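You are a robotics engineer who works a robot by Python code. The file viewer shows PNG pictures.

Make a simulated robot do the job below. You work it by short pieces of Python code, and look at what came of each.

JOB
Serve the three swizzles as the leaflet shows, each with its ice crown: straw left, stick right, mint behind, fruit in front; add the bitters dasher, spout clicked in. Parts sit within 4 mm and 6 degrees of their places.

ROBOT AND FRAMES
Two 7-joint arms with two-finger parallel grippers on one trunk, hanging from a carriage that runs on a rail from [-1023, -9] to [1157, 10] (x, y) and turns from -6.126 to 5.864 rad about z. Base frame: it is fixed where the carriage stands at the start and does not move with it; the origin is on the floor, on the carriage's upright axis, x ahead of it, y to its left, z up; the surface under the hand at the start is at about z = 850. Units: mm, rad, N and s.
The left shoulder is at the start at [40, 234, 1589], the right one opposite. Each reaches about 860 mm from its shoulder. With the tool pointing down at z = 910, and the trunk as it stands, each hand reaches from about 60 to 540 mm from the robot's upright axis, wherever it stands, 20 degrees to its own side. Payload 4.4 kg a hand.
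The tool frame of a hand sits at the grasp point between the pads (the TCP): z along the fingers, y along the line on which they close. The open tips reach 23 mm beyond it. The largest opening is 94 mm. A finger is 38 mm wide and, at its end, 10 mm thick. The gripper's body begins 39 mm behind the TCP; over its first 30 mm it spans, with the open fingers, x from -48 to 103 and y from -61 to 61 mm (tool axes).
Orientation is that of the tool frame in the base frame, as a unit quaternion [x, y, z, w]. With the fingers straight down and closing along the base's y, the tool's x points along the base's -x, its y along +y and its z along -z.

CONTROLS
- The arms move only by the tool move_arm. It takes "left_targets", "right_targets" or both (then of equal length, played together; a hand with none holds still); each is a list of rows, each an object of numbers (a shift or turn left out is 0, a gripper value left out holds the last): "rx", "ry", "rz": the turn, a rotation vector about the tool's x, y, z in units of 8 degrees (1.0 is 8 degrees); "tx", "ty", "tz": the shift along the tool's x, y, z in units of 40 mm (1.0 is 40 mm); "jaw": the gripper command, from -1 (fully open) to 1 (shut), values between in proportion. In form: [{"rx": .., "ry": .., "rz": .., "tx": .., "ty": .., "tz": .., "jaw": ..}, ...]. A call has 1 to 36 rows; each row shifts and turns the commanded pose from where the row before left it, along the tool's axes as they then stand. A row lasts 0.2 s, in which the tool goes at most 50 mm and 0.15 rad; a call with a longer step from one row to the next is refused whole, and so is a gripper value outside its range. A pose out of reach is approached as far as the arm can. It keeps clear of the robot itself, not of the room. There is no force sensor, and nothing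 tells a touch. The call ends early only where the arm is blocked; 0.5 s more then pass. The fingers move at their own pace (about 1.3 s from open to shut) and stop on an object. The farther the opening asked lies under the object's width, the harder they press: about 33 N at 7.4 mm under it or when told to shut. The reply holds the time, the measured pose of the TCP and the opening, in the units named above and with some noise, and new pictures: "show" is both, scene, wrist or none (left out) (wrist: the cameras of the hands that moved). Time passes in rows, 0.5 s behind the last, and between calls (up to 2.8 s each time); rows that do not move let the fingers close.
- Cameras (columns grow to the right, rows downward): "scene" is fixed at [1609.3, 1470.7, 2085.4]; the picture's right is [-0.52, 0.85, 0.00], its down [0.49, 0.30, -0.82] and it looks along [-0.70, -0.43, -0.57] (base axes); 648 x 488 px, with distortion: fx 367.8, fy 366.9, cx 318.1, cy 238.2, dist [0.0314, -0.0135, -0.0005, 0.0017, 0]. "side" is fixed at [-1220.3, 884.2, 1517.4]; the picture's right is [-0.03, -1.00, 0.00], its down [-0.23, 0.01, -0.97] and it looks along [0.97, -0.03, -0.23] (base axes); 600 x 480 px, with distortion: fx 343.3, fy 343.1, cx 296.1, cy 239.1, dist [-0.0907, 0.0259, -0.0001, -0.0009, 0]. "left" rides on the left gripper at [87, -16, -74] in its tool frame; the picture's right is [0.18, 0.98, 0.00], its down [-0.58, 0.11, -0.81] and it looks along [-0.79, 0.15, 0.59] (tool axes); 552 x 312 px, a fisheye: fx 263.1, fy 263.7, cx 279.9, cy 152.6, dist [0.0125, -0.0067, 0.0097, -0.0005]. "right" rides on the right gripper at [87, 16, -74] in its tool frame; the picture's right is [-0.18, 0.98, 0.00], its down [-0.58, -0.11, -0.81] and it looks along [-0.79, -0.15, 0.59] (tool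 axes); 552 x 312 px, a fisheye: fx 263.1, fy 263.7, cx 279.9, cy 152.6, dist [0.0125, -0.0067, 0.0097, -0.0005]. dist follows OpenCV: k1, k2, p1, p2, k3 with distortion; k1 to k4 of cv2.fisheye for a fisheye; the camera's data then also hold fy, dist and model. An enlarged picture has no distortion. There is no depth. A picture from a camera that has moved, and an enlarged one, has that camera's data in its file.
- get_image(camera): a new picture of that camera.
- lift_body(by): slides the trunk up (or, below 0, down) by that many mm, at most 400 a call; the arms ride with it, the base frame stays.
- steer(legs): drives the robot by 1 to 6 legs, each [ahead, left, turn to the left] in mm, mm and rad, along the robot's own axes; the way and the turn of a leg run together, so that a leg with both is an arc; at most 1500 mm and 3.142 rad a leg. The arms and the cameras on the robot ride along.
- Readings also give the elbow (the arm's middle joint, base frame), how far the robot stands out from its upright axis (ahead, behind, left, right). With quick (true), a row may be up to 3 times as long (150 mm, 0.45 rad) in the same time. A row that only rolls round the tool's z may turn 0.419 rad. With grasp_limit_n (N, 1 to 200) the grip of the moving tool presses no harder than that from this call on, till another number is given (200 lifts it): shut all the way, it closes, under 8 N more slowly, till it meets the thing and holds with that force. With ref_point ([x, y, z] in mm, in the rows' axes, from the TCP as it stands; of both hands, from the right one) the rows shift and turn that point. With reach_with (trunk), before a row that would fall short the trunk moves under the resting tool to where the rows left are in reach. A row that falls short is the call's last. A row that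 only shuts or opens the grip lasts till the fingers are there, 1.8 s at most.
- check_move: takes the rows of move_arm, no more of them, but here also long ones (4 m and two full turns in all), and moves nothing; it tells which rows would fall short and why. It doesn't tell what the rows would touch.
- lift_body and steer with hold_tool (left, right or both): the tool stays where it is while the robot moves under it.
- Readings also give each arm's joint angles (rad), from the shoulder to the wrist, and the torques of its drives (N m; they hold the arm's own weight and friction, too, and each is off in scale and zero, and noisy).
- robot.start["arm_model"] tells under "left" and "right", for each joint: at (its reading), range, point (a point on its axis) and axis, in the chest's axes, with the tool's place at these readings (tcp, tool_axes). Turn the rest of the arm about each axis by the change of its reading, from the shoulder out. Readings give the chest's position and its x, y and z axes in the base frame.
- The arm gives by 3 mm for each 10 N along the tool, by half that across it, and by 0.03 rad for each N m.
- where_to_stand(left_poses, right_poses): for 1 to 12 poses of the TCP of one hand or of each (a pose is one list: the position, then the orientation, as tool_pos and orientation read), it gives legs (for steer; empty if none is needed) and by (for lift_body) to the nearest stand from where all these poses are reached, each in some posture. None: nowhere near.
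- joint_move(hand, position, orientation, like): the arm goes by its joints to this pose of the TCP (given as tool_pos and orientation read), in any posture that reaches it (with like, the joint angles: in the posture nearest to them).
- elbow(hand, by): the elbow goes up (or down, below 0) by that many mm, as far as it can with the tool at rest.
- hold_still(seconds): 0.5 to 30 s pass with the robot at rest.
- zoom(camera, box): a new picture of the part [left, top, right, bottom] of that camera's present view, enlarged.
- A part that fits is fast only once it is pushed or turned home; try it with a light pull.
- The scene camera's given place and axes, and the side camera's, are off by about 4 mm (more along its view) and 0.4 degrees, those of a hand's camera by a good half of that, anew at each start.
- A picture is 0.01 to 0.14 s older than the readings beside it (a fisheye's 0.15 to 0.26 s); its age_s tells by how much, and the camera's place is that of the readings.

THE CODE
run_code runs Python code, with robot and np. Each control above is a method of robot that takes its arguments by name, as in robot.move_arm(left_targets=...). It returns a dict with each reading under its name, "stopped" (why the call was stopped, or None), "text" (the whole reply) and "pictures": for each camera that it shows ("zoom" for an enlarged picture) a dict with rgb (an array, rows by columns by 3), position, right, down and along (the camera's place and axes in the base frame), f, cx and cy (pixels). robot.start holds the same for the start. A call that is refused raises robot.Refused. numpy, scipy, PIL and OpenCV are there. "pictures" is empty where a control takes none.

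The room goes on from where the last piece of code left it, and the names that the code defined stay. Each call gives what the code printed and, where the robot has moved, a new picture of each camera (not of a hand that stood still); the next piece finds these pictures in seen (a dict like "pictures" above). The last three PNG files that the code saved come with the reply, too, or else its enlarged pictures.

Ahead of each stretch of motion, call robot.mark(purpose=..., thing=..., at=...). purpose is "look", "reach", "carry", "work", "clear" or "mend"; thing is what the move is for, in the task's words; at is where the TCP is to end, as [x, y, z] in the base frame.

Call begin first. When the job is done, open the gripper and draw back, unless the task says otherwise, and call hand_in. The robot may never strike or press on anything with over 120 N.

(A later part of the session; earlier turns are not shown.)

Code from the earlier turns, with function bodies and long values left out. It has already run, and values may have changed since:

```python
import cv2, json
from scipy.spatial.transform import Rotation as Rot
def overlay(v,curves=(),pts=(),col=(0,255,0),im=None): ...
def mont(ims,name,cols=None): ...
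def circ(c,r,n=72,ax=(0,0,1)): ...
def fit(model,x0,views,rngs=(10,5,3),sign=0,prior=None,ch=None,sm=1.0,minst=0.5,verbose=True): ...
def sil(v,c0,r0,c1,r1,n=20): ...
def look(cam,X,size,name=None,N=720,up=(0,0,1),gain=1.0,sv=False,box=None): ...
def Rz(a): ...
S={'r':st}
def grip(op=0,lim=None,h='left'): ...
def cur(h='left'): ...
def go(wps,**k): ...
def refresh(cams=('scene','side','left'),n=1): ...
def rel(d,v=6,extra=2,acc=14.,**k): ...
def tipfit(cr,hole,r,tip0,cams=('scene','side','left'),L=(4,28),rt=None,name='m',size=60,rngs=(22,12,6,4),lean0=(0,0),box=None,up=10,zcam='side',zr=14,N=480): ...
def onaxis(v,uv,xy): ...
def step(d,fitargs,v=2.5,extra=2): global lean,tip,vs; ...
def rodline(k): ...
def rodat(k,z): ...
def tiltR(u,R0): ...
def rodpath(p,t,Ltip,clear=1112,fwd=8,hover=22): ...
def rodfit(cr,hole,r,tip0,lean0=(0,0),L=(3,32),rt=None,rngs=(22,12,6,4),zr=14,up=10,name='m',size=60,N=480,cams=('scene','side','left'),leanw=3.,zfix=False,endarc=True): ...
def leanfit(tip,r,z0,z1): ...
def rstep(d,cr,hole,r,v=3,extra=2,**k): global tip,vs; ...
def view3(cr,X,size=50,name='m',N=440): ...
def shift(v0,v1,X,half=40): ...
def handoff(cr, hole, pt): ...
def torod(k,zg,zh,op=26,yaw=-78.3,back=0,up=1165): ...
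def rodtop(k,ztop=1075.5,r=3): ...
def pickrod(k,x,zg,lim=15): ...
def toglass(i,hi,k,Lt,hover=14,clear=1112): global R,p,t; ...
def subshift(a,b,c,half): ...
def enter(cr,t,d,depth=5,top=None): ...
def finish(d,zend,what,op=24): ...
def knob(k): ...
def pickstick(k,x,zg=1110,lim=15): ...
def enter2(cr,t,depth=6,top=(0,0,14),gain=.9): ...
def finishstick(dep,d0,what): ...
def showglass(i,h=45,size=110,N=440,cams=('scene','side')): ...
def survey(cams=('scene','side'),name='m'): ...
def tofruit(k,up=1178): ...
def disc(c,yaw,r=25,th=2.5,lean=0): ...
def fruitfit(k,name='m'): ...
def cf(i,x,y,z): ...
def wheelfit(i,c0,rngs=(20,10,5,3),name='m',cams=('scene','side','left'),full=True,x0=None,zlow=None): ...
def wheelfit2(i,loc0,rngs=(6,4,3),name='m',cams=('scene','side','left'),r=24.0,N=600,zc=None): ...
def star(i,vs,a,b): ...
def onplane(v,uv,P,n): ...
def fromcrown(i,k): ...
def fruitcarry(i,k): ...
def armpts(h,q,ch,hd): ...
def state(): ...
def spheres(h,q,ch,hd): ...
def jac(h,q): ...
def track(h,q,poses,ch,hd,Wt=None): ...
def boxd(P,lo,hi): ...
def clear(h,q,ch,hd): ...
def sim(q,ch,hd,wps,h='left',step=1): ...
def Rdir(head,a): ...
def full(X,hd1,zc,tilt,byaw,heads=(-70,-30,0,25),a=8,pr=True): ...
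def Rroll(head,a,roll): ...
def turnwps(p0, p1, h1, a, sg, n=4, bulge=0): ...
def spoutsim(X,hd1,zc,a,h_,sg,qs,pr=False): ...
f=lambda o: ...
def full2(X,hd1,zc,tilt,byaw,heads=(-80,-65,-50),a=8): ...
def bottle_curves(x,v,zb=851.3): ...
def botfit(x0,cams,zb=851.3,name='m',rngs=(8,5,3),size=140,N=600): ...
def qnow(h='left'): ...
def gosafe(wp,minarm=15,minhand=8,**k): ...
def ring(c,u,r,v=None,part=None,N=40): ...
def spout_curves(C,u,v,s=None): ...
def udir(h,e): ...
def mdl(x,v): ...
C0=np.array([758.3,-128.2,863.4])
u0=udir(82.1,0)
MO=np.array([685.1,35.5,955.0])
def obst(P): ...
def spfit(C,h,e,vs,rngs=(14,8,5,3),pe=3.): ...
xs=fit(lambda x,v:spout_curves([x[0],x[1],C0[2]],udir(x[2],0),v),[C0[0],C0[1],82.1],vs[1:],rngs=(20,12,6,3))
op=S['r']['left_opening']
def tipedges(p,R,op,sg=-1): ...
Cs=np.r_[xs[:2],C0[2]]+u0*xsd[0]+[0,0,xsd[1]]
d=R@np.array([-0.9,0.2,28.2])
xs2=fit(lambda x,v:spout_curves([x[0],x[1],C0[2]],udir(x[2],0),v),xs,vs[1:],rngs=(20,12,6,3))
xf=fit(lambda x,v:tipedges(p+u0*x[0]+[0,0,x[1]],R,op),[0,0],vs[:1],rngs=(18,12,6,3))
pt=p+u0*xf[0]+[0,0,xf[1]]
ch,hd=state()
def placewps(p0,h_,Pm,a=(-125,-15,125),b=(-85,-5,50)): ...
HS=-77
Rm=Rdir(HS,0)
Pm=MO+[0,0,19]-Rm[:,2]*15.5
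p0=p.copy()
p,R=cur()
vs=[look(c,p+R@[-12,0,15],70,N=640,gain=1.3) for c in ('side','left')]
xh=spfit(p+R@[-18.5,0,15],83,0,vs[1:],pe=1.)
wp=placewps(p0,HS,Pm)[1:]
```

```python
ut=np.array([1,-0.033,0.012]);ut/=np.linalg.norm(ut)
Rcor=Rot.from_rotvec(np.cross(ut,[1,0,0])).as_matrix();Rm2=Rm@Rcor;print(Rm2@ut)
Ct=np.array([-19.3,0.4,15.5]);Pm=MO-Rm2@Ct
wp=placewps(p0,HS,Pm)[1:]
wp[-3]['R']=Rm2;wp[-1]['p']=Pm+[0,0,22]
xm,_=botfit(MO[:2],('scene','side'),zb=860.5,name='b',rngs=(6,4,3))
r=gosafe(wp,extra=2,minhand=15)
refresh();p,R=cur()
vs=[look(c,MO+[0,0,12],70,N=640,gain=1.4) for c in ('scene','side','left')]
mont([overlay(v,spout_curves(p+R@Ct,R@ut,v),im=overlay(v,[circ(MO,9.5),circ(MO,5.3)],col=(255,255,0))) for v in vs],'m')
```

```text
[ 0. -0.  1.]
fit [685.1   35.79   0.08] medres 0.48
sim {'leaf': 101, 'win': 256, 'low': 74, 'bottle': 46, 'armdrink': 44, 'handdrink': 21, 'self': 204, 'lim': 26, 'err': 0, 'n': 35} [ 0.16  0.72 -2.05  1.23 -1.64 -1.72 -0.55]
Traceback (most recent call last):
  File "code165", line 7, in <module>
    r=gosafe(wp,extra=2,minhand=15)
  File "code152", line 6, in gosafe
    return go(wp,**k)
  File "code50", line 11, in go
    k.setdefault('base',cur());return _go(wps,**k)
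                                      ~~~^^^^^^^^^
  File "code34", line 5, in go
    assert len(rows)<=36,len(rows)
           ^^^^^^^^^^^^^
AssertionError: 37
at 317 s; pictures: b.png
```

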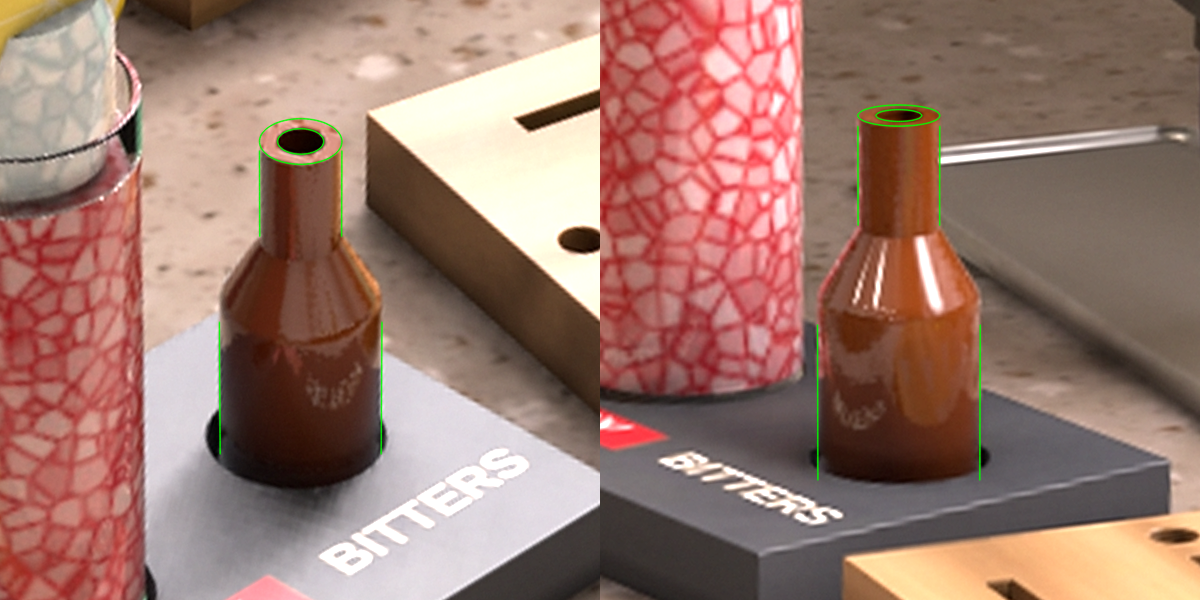

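```python
MO=np.array([685.1,35.75,955.05])
r=gosafe(wp,extra=1,minhand=15)
refresh();p,R=cur()
vs=[look(c,MO+[0,0,12],70,N=640,gain=1.4) for c in ('scene','side','left')]
mont([overlay(v,spout_curves(p+R@Ct,R@ut,v),im=overlay(v,[circ(MO,9.5),circ(MO,5.3)],col=(255,255,0))) for v in vs],'m')
mont([v['rgb'] for v in vs],'b')
```

```text
sim {'leaf': 101, 'win': 256, 'low': 74, 'bottle': 46, 'armdrink': 44, 'handdrink': 21, 'self': 204, 'lim': 26, 'err': 0, 'n': 35} [ 0.16  0.72 -2.05  1.23 -1.64 -1.72 -0.55]
36 rows t=324.6 stopped=None p=[680.1  51.8 995.2] op=17.6 q=[0.126, 0.724, -1.986, 1.225, -1.684, -1.693, -0.55] el=[778.0, 199.9, 1291.3] chest=[358.9, 2.3, 1589.5]
   err mm [-1.23  1.03 -0.92] deg [ 0.07 -0.04  0.16]
at 325 s; pictures: scene, left, side, m.png, b.png
```

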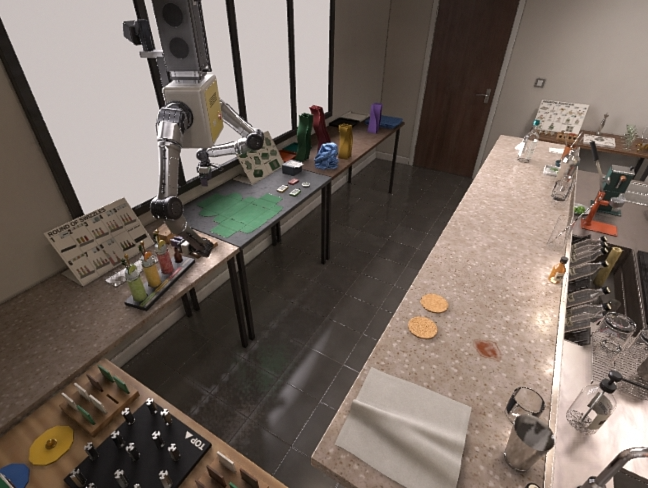

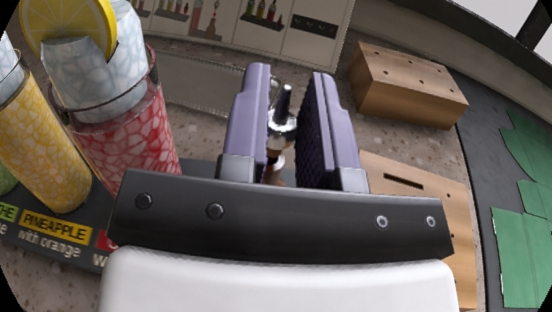

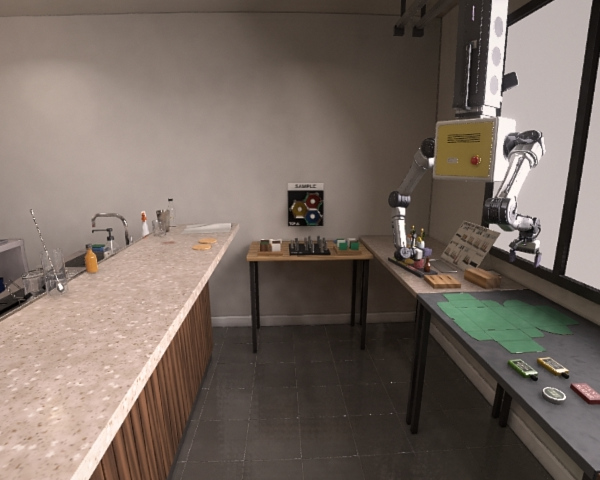

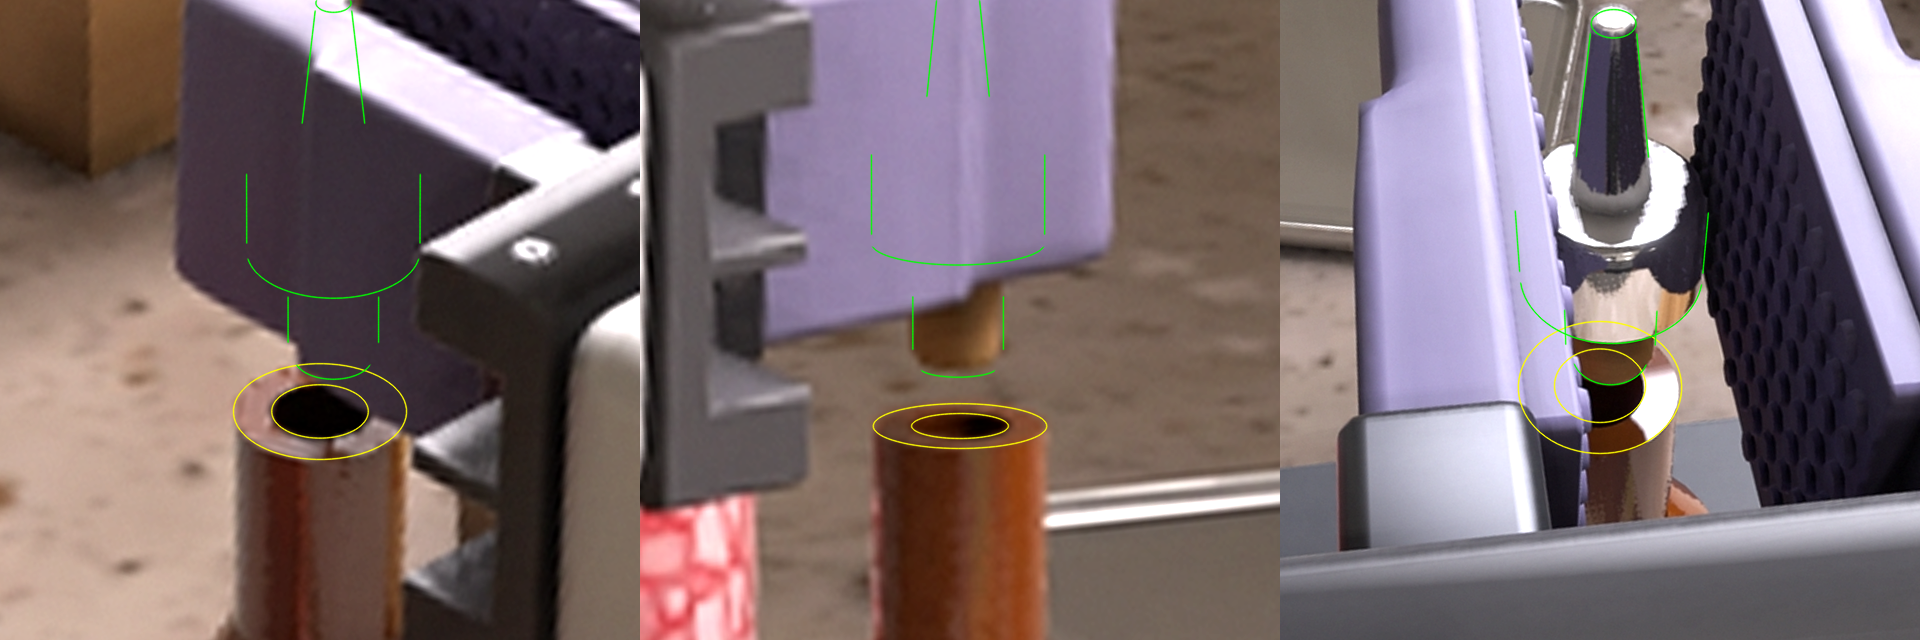

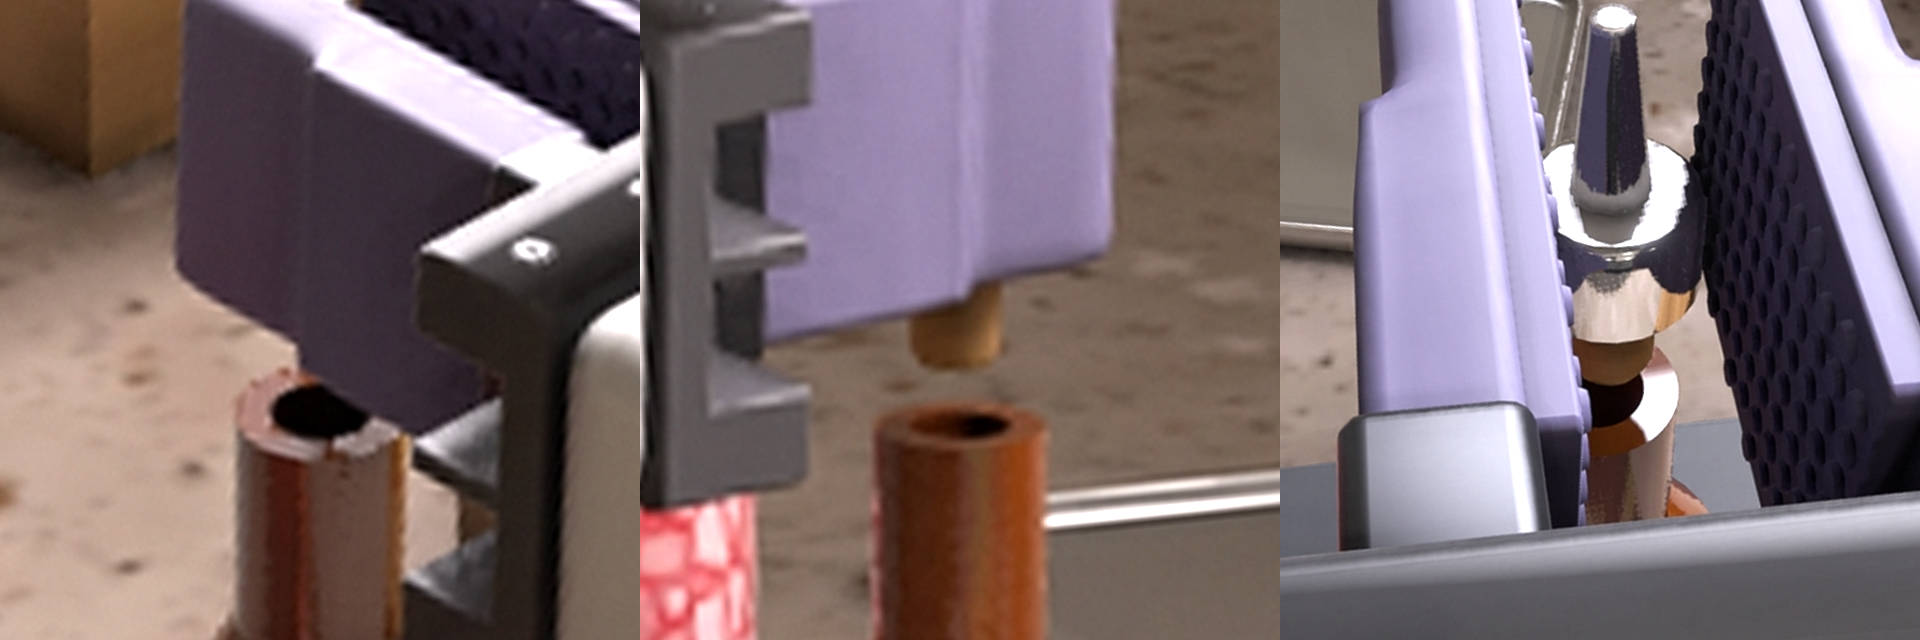

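```python
def corkfit(M0,name='m',gap=None):
    p,R=cur();u=R@ut;Ce=p+R@Ct-u*14
    vs=[look(c,M0+[0,0,3],36,N=720,gain=1.5) for c in ('side','left')]
    def mouth(M,v):
        if v['cam']=='side': return sil(v,M-[0,0,14],9.4,M-[0,0,1.5],9.4)+[ring(M,[0,0,1],9.4,v,(110,250))]
        return [ring(M,[0,0,1],9.4,v,(-5,130)),ring(M,[0,0,1],5.3,v,(-5,95))]
    def cork(E,v):
        if v['cam']=='side': return sil(v,E+u*1.8,4.95,E+u*5.5,4.95)+[ring(E,u,4.2,v,(-50,50))]
        return [ring(E,u,4.2,v,(-35,65)),ring(E+u*14,u,9.45,v,(-15,70))]
    A=np.zeros((3,3));b=np.zeros(3);ims=[]
    for v in vs:
        e=np.array([v['right'],v['down']])
        dm=fit(lambda x,v:mouth(M0+x@e,v),[0,0],[v],rngs=(20,10,5),verbose=False,sm=2);dc=fit(lambda x,v:cork(Ce+x@e,v),[0,0],[v],rngs=(24,12,5),verbose=False,sm=2)
        print(v['cam'],'mouth',dm,'cork',dc)
        A+=e.T@e;b+=e.T@(dc-dm)
        ims.append(overlay(v,cork(Ce+dc@e,v),im=overlay(v,mouth(M0+dm@e,v),col=(255,255,0))))
    d=Ce-M0+np.linalg.solve(A,b);print('cork end - mouth',d,'model',Ce-M0)
    mont(ims,name);return d
d=corkfit(MO)
T0=np.array(S['r']['left_joint torques']);print(T0)
```

```text
side mouth [ 0.19 -0.1 ] cork [-0.26 -0.6 ]
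left mouth [-0.22  0.49] cork [-0.15  0.1 ]
cork end - mouth [-1.27  1.08  7.73] model [-1.23  0.78  7.03]
[ 0.26  9.91  0.46  2.34 -0.97 -0.62  0.24]
at 325 s; pictures: m.png
```

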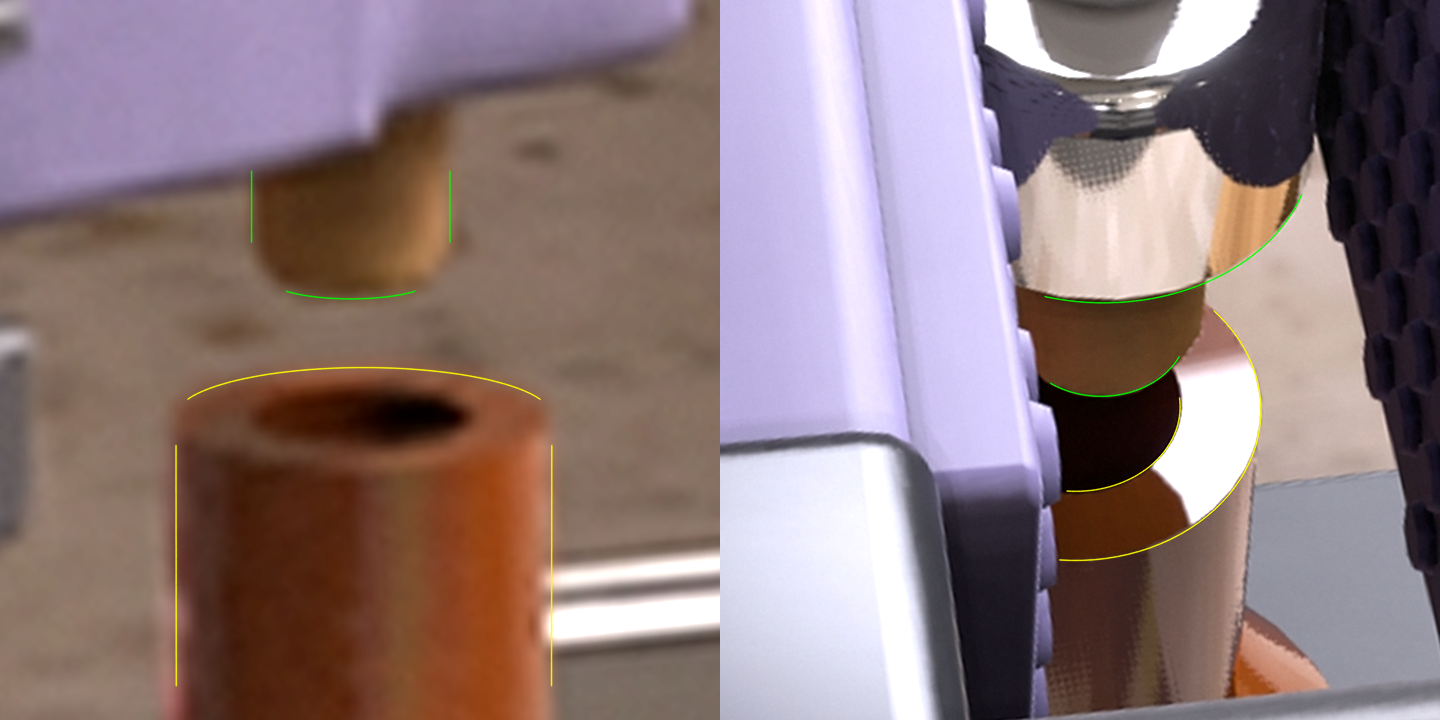

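```python
r=rel([[1.2,-0.9,-5.5]],v=3)
refresh();d=corkfit(MO)
T0=np.array(S['r']['left_joint torques']);print(T0)
```

```text
4 rows t=325.5 stopped=None p=[680.9  50.7 989. ] op=17.6 q=[0.12, 0.709, -1.981, 1.189, -1.679, -1.693, -0.527] el=[775.3, 198.7, 1286.5] chest=[358.9, 2.3, 1589.5]
   err mm [-0.4 -0.2 -0.7] deg [ 0.07 -0.04  0.16]
side mouth [ 0.11 -0.01] cork [-1.18  1.09]
left mouth [0.58 0.44] cork [-0.08 -0.02]
cork end - mouth [ 0.45 -0.15  0.14] model [-0.43 -0.32  0.83]
[-0.64  9.43  0.56  2.69 -0.78 -0.62  0.2 ]
at 326 s; pictures: scene, left, side, m.png
```

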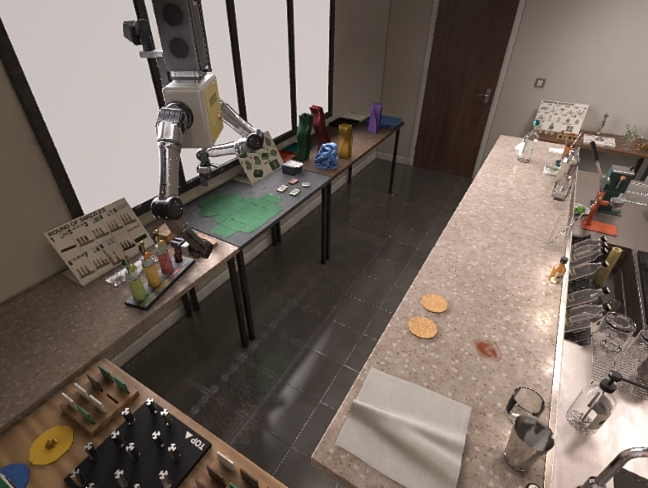

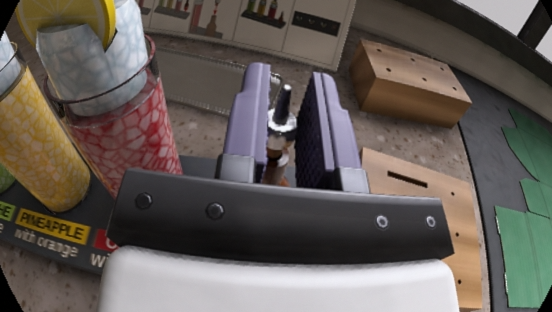

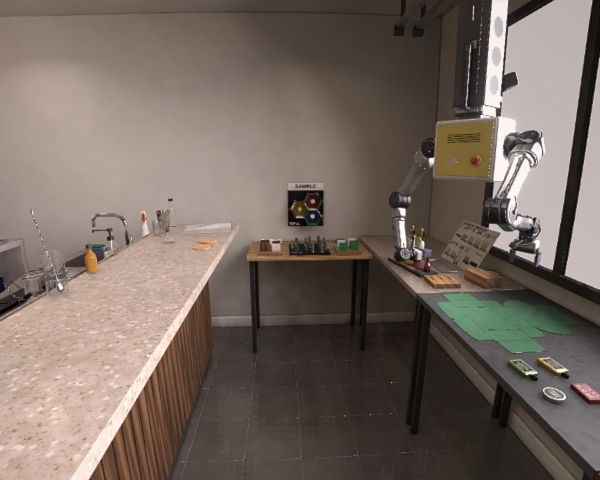

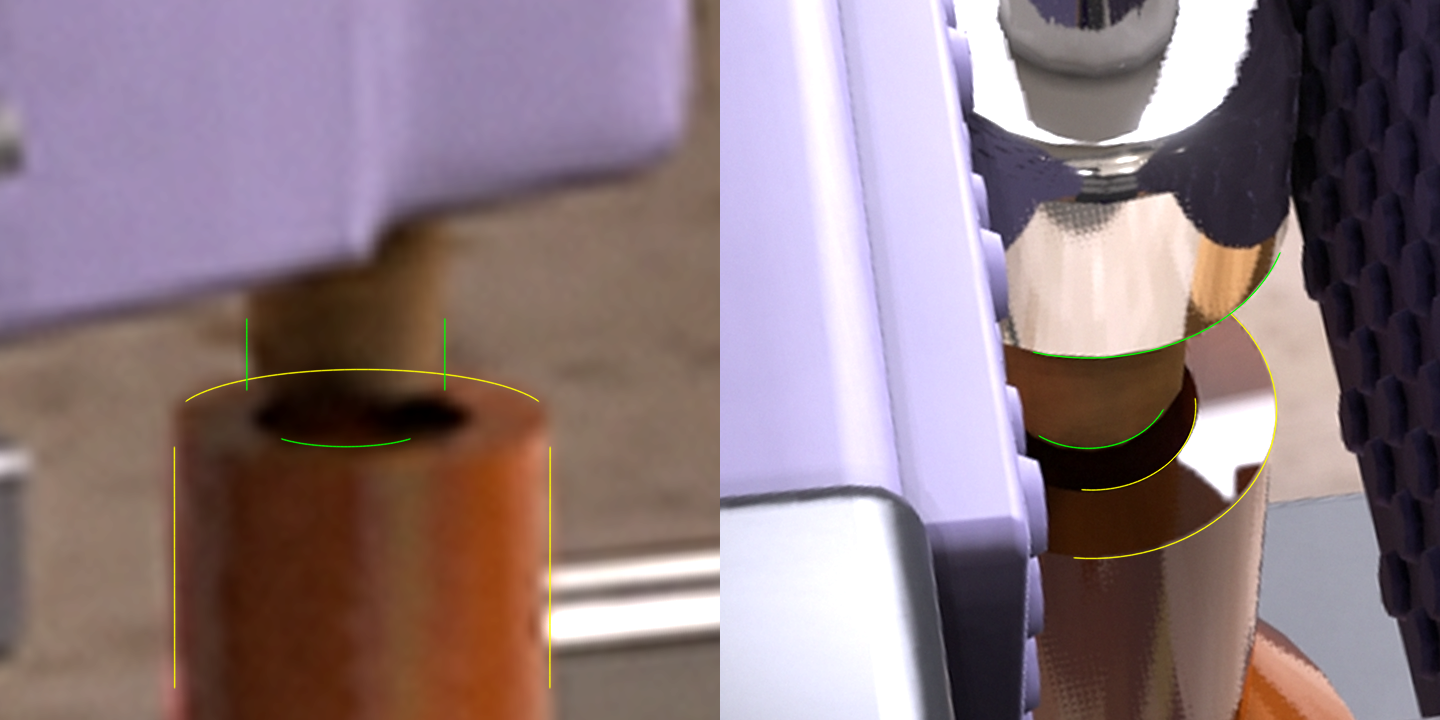

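```python
vn=[look(c,MO+[0,0,12],70,N=640,gain=1.4) for c in ('scene','side','left')]
def shift(a,b,box,rng=90):
    x0,y0,x1,y1=box;A=cv2.cvtColor(a,cv2.COLOR_RGB2GRAY).astype(np.float32);Bm=cv2.cvtColor(b,cv2.COLOR_RGB2GRAY).astype(np.float32)
    m=cv2.matchTemplate(Bm,A[y0:y1,x0:x1],cv2.TM_CCOEFF_NORMED);j,i=np.unravel_index(m.argmax(),m.shape)
    fx=lambda a,b,c:.5*(a-c)/(a-2*b+c)
    return np.array([i+fx(*m[j,i-1:i+2])-x0,j+fx(*m[j-1:j+2,i])-y0]),m.max()
A=np.zeros((3,3));b=np.zeros(3)
for k,box,bx2 in ((0,(430,200,630,400),(225,430,400,600)),(1,(20,20,200,420),(220,410,420,600))):
    s,c=shift(vs[k]['rgb'],vn[k]['rgb'],box);s2,c2=shift(vs[k]['rgb'],vn[k]['rgb'],bx2);print(s*70/640,c,s2*70/640,c2)
    e=np.array([vn[k]['right'],vn[k]['down']]);A+=e.T@e;b+=e.T@(s*70/640)
print('hand step',np.linalg.solve(A,b))
s,c=shift(vs[1]['rgb'],vn[1]['rgb'],(280,150,490,290));print(s*70/640,c)
mont([v['rgb'] for v in vs]+[v['rgb'] for v in vn],'m',3)
```

```text
[-2.29  5.93] 0.99802625 [-0.16  0.03] 0.7630674
[-0.22  5.94] 0.980689 [-0.06  0.04] 0.9748154
hand step [ 2.23 -0.75 -6.74]
[-0.25  5.68] 0.97987455
at 326 s; pictures: m.png
```

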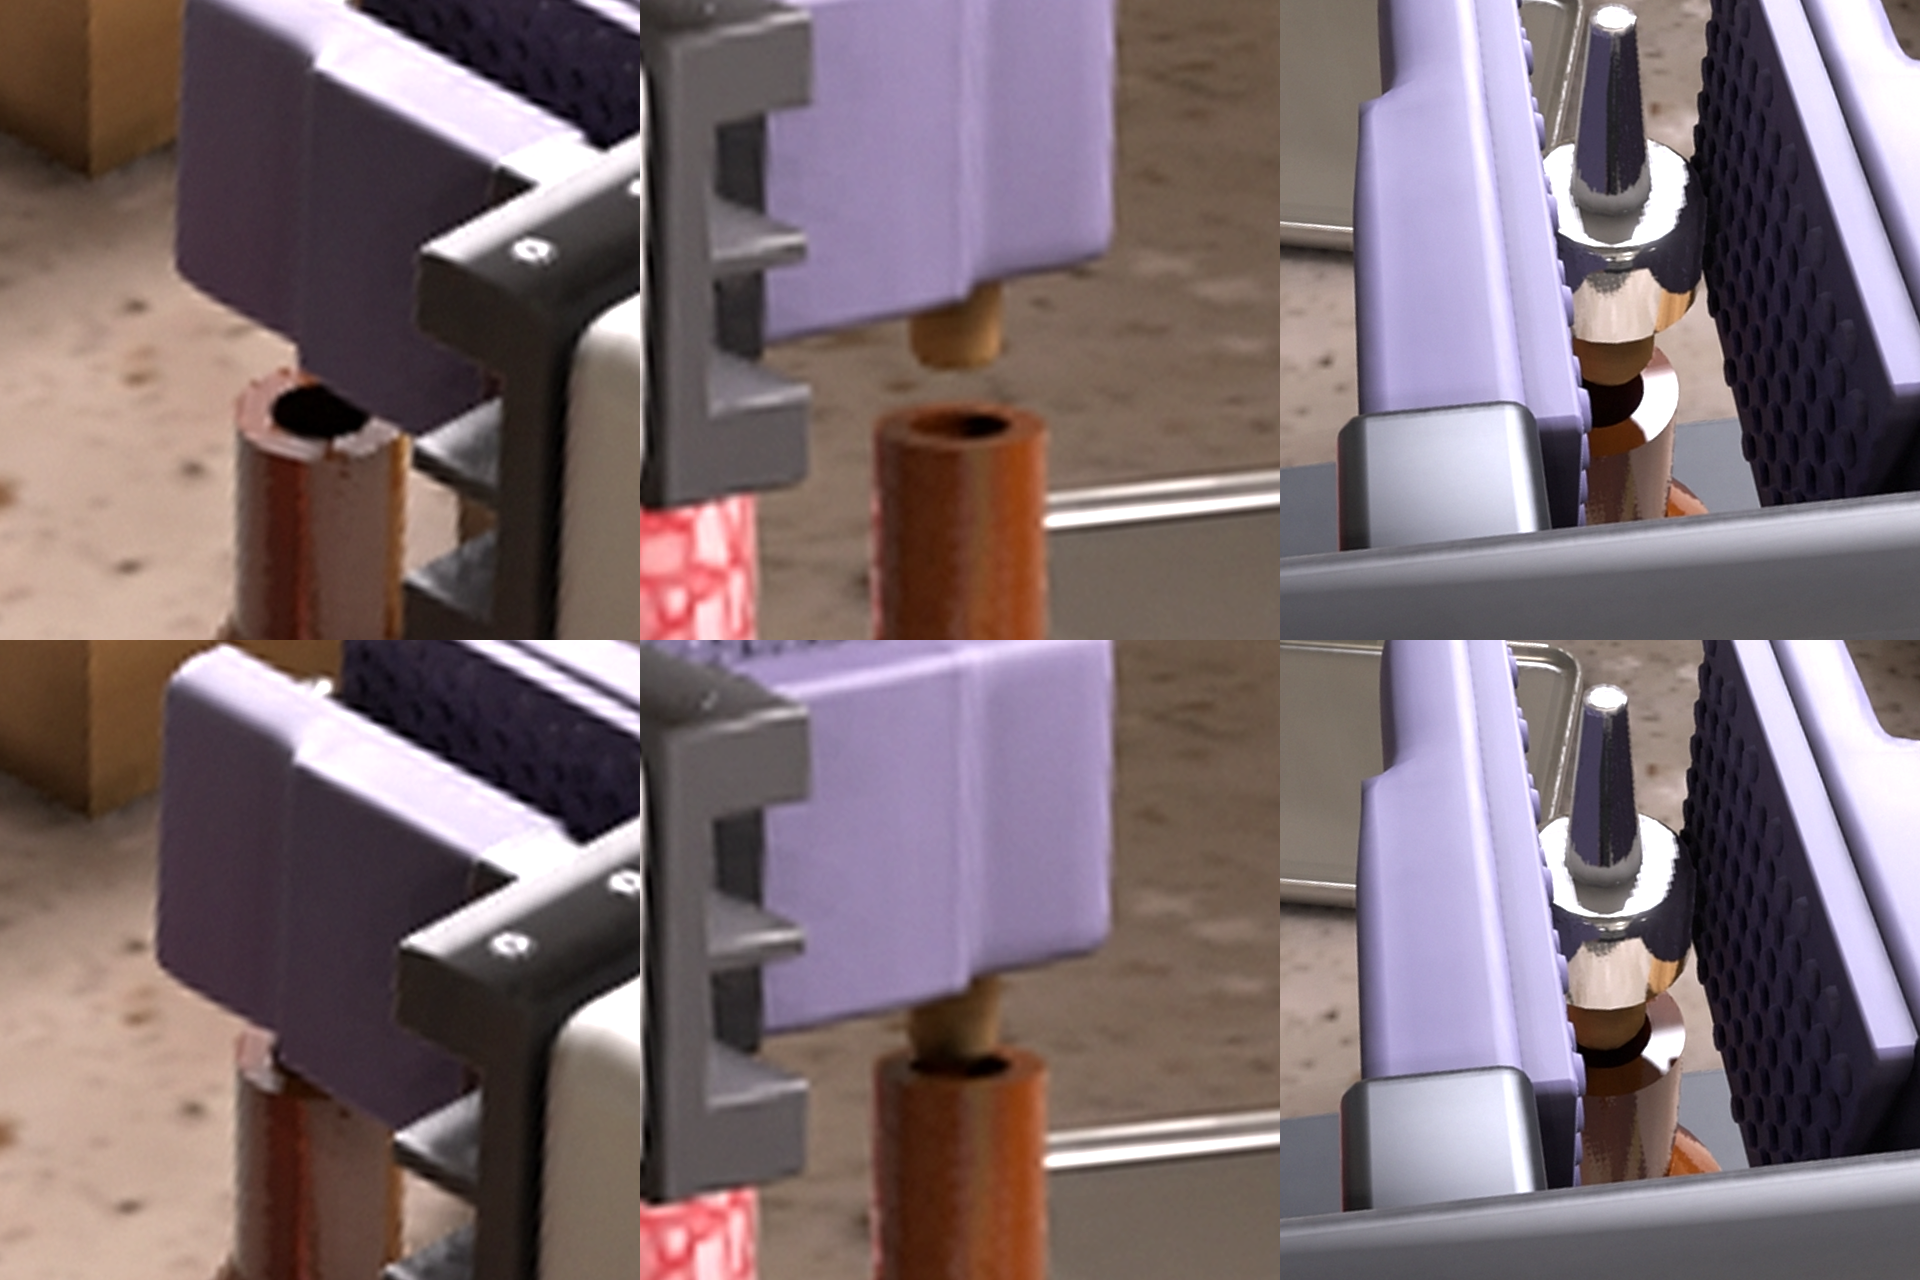

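```python
robot.mark(purpose='work',thing='press the spout home into the bitters dasher',at=(cur()[0]+[-.5,0,-18]).tolist())
def force():
    ch,hd=state();J,_,_=jac('left',qnow());T=np.array(S['r']['left_joint torques'])
    Jw=Rz(hd)@J[:3];F=np.linalg.lstsq(Jw.T,T-T0,rcond=None)[0];print('dT',T-T0,'force on the world',F);return F
def pics(name='m',z=6,size=70):
    refresh();v=[look(c,MO+[0,0,z],size,N=640,gain=1.4) for c in ('scene','side','left')]
    mont([overlay(w,[circ(MO,9.45)]+sil(w,MO-[0,0,28],9.45,MO-[0,0,2],9.45),col=(255,255,0)) for w in v],name);return v
r=rel([[-0.45,0,-1],[-0.45,0,-6]],v=2.5)
force();v1=pics(z=12)
print('step',[shift(vn[k]['rgb'],v1[k]['rgb'],bx)[0]*70/640 for k,bx in ((0,(420,250,620,450)),(1,(20,60,200,460)))])
```

```text
5 rows t=326.6 stopped=None p=[680.5  51.3 983.6] op=17.6 q=[0.113, 0.691, -1.976, 1.157, -1.676, -1.695, -0.515] el=[768.5, 195.7, 1283.3] chest=[358.9, 2.3, 1589.5]
   err mm [0.05 0.6  0.6 ] deg [ 0.07 -0.04  0.04]
dT [ 0.31  0.12  0.18 -0.02 -0.07  0.07  0.02] force on the world [ 0.36 -0.34  0.12]
step [array([0.68, 4.27]), array([0.62, 5.76])]
at 327 s; pictures: scene, left, side, m.png
```

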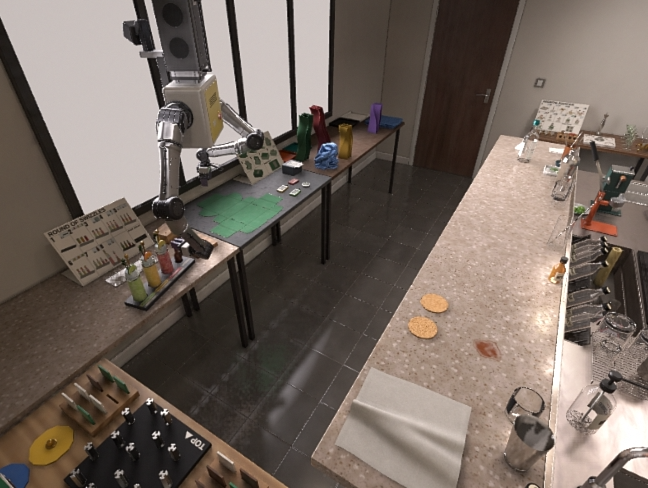

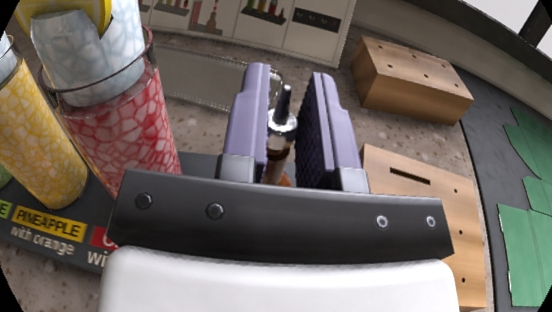

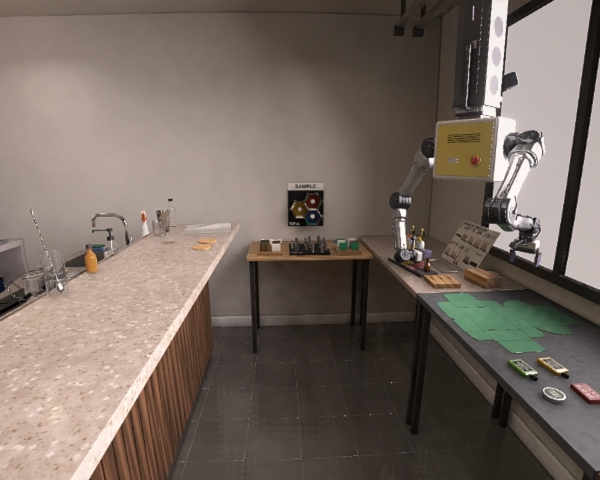

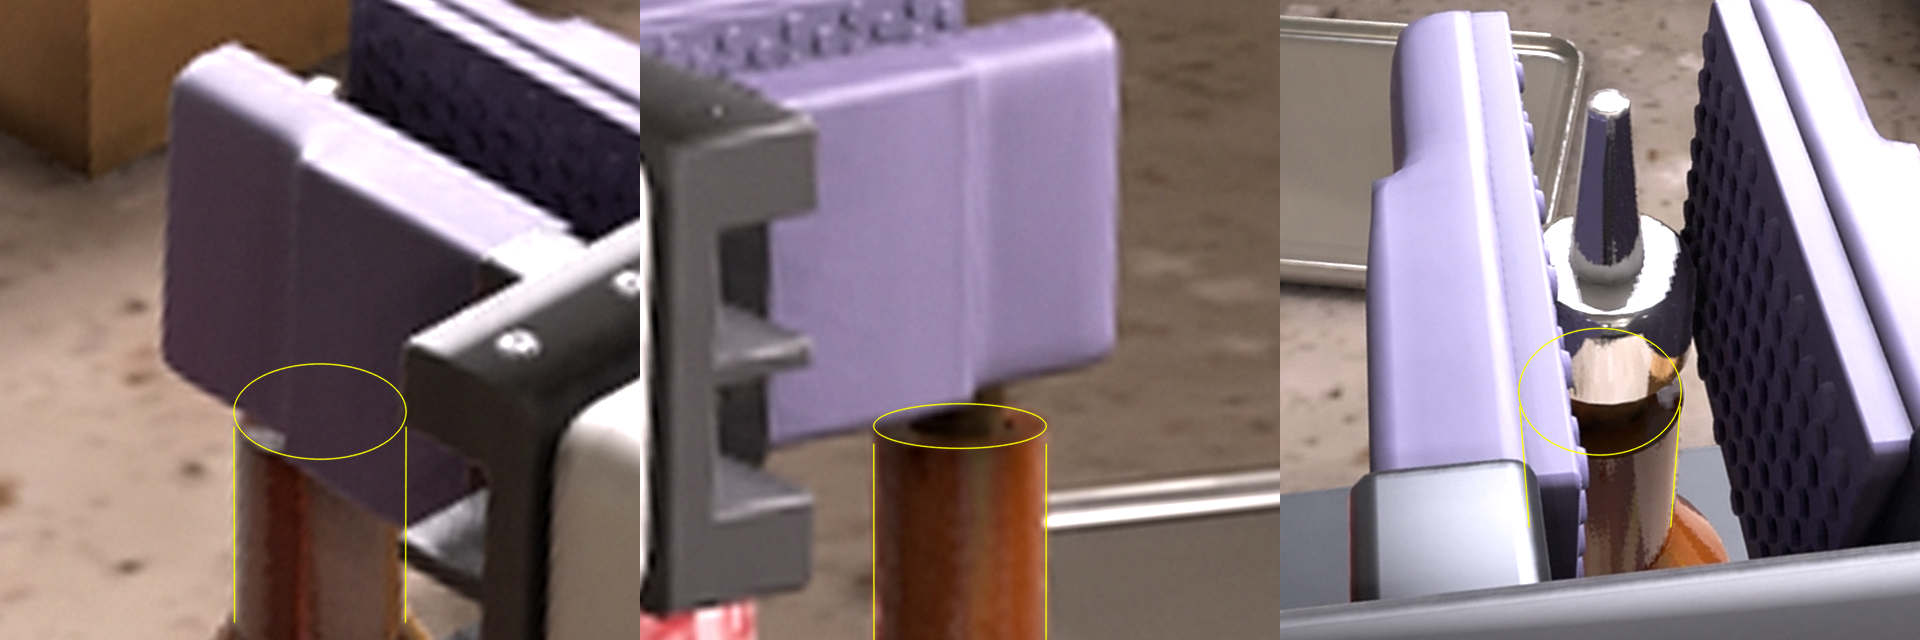

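```python
T0=(T0+np.array(S['r']['left_joint torques']))/2
r=rel([[0,0,-11.8]],v=2.5)
force();v2=pics(z=12)
print('step',[shift(v1[k]['rgb'],v2[k]['rgb'],bx)[0]*70/640 for k,bx in ((0,(420,280,620,480)),(1,(20,110,200,480)))])
```

```text
7 rows t=328.1 stopped=None p=[680.1  51.9 975.2] op=17.5 q=[0.099, 0.656, -1.967, 1.082, -1.674, -1.707, -0.471] el=[758.9, 194.9, 1273.3] chest=[359.1, 2.4, 1589.7]
   err mm [-0.4  0.6  3.4] deg [-0.64  0.11  0.25]
dT [-1.15 -0.62 -0.49 -3.09  1.81  1.82 -0.08] force on the world [  1.87  -0.26 -18.52]
step [array([-0.4 ,  9.56]), array([-0.02, 10.18])]
at 328 s; pictures: scene, left, side, m.png
```

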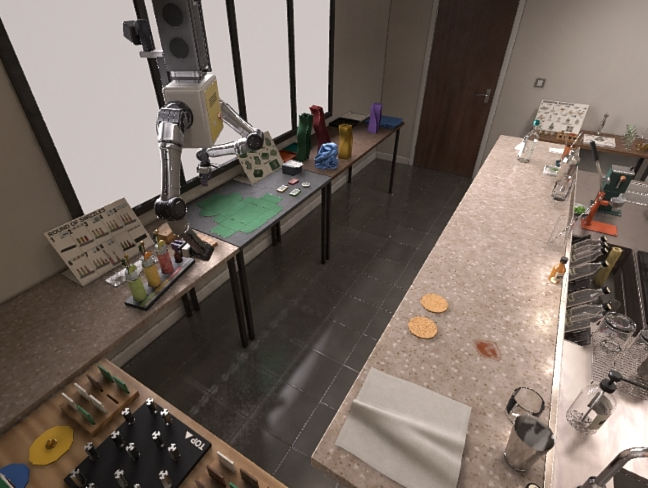

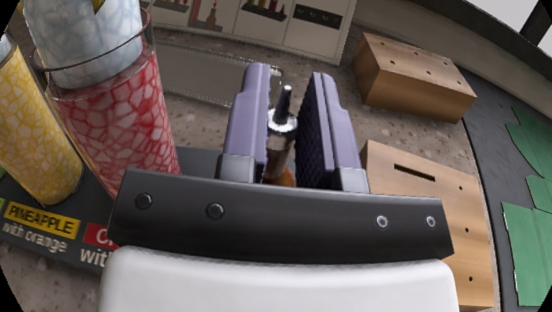

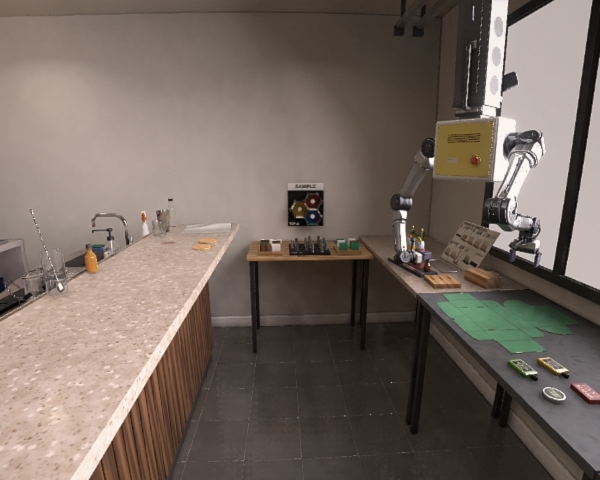

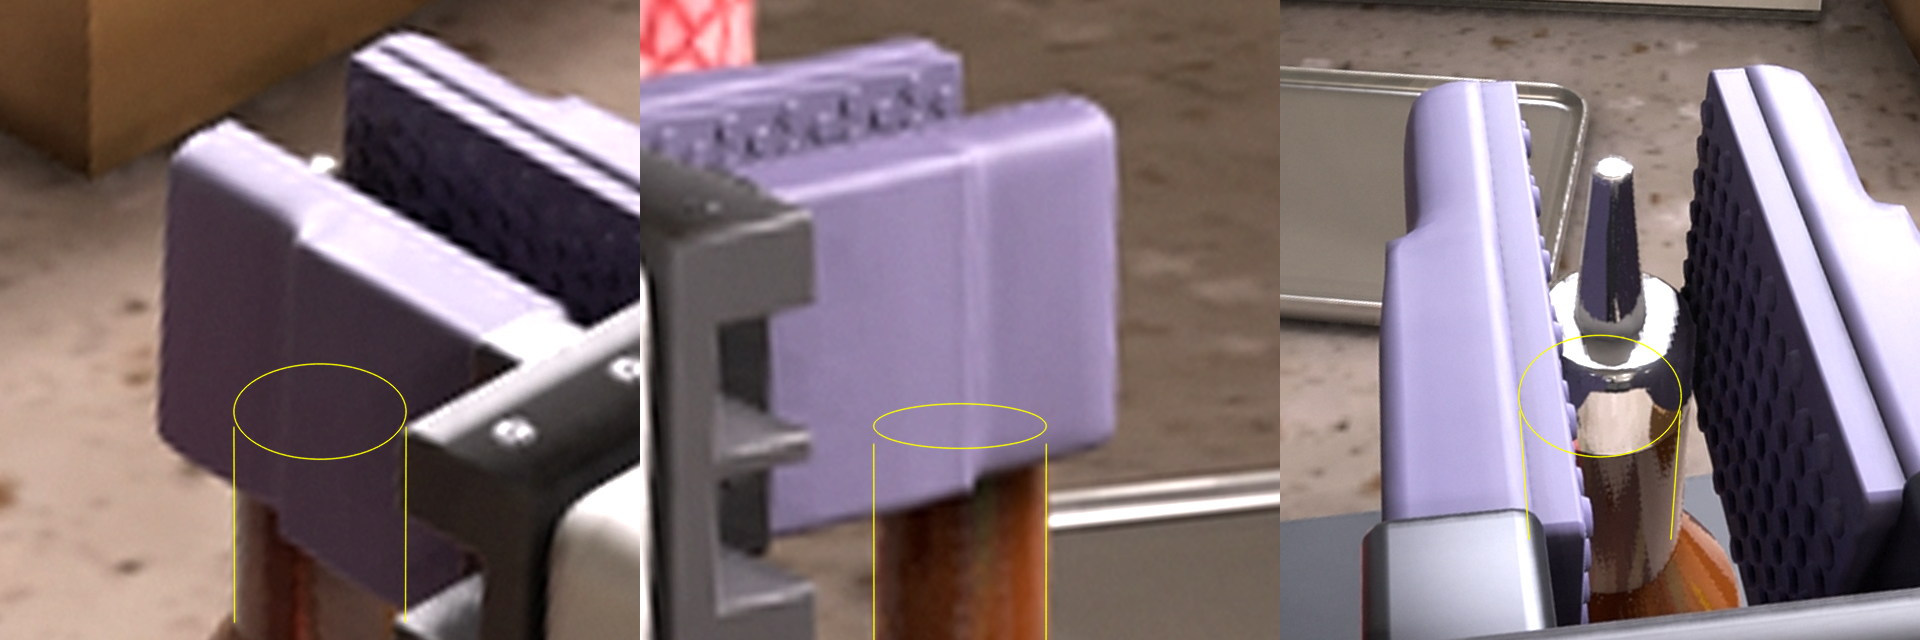

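```python
def botviews(): return [look(c,MO-[0,0,55],110,N=660,gain=1.5) for c in ('scene','side')]+[look('left',MO+[0,0,2],40,N=660,gain=1.2)]
b0=botviews()
robot.mark(purpose='work',thing='light pull on the spout to check the click',at=(cur()[0]+[0,0,5]).tolist())
r=rel([[0,0,7]],v=3)
force();refresh();b1=botviews()
print('bottle shift',[shift(b0[k]['rgb'],b1[k]['rgb'],bx)[0]/6 for k,bx in ((0,(200,230,460,380)),(1,(200,170,460,350)))])
mont([v['rgb'] for v in b0+b1],'m',3)
```

```text
5 rows t=329.2 stopped=None p=[681.   50.2 978.3] op=17.5 q=[0.106, 0.677, -1.969, 1.126, -1.674, -1.691, -0.497] el=[765.4, 195.7, 1281.7] chest=[358.8, 2.3, 1589.5]
   err mm [ 0.9 -1.7 -3.9] deg [ 0.78 -0.2  -0.15]
dT [ 0.14 -0.94  0.33 -0.89 -0.09 -0.27  0.09] force on the world [-0.07 -1.18 -2.61]
bottle shift [array([ 0.65, -4.52]), array([-0.46, -3.87])]
at 329 s; pictures: scene, left, side, m.png
```

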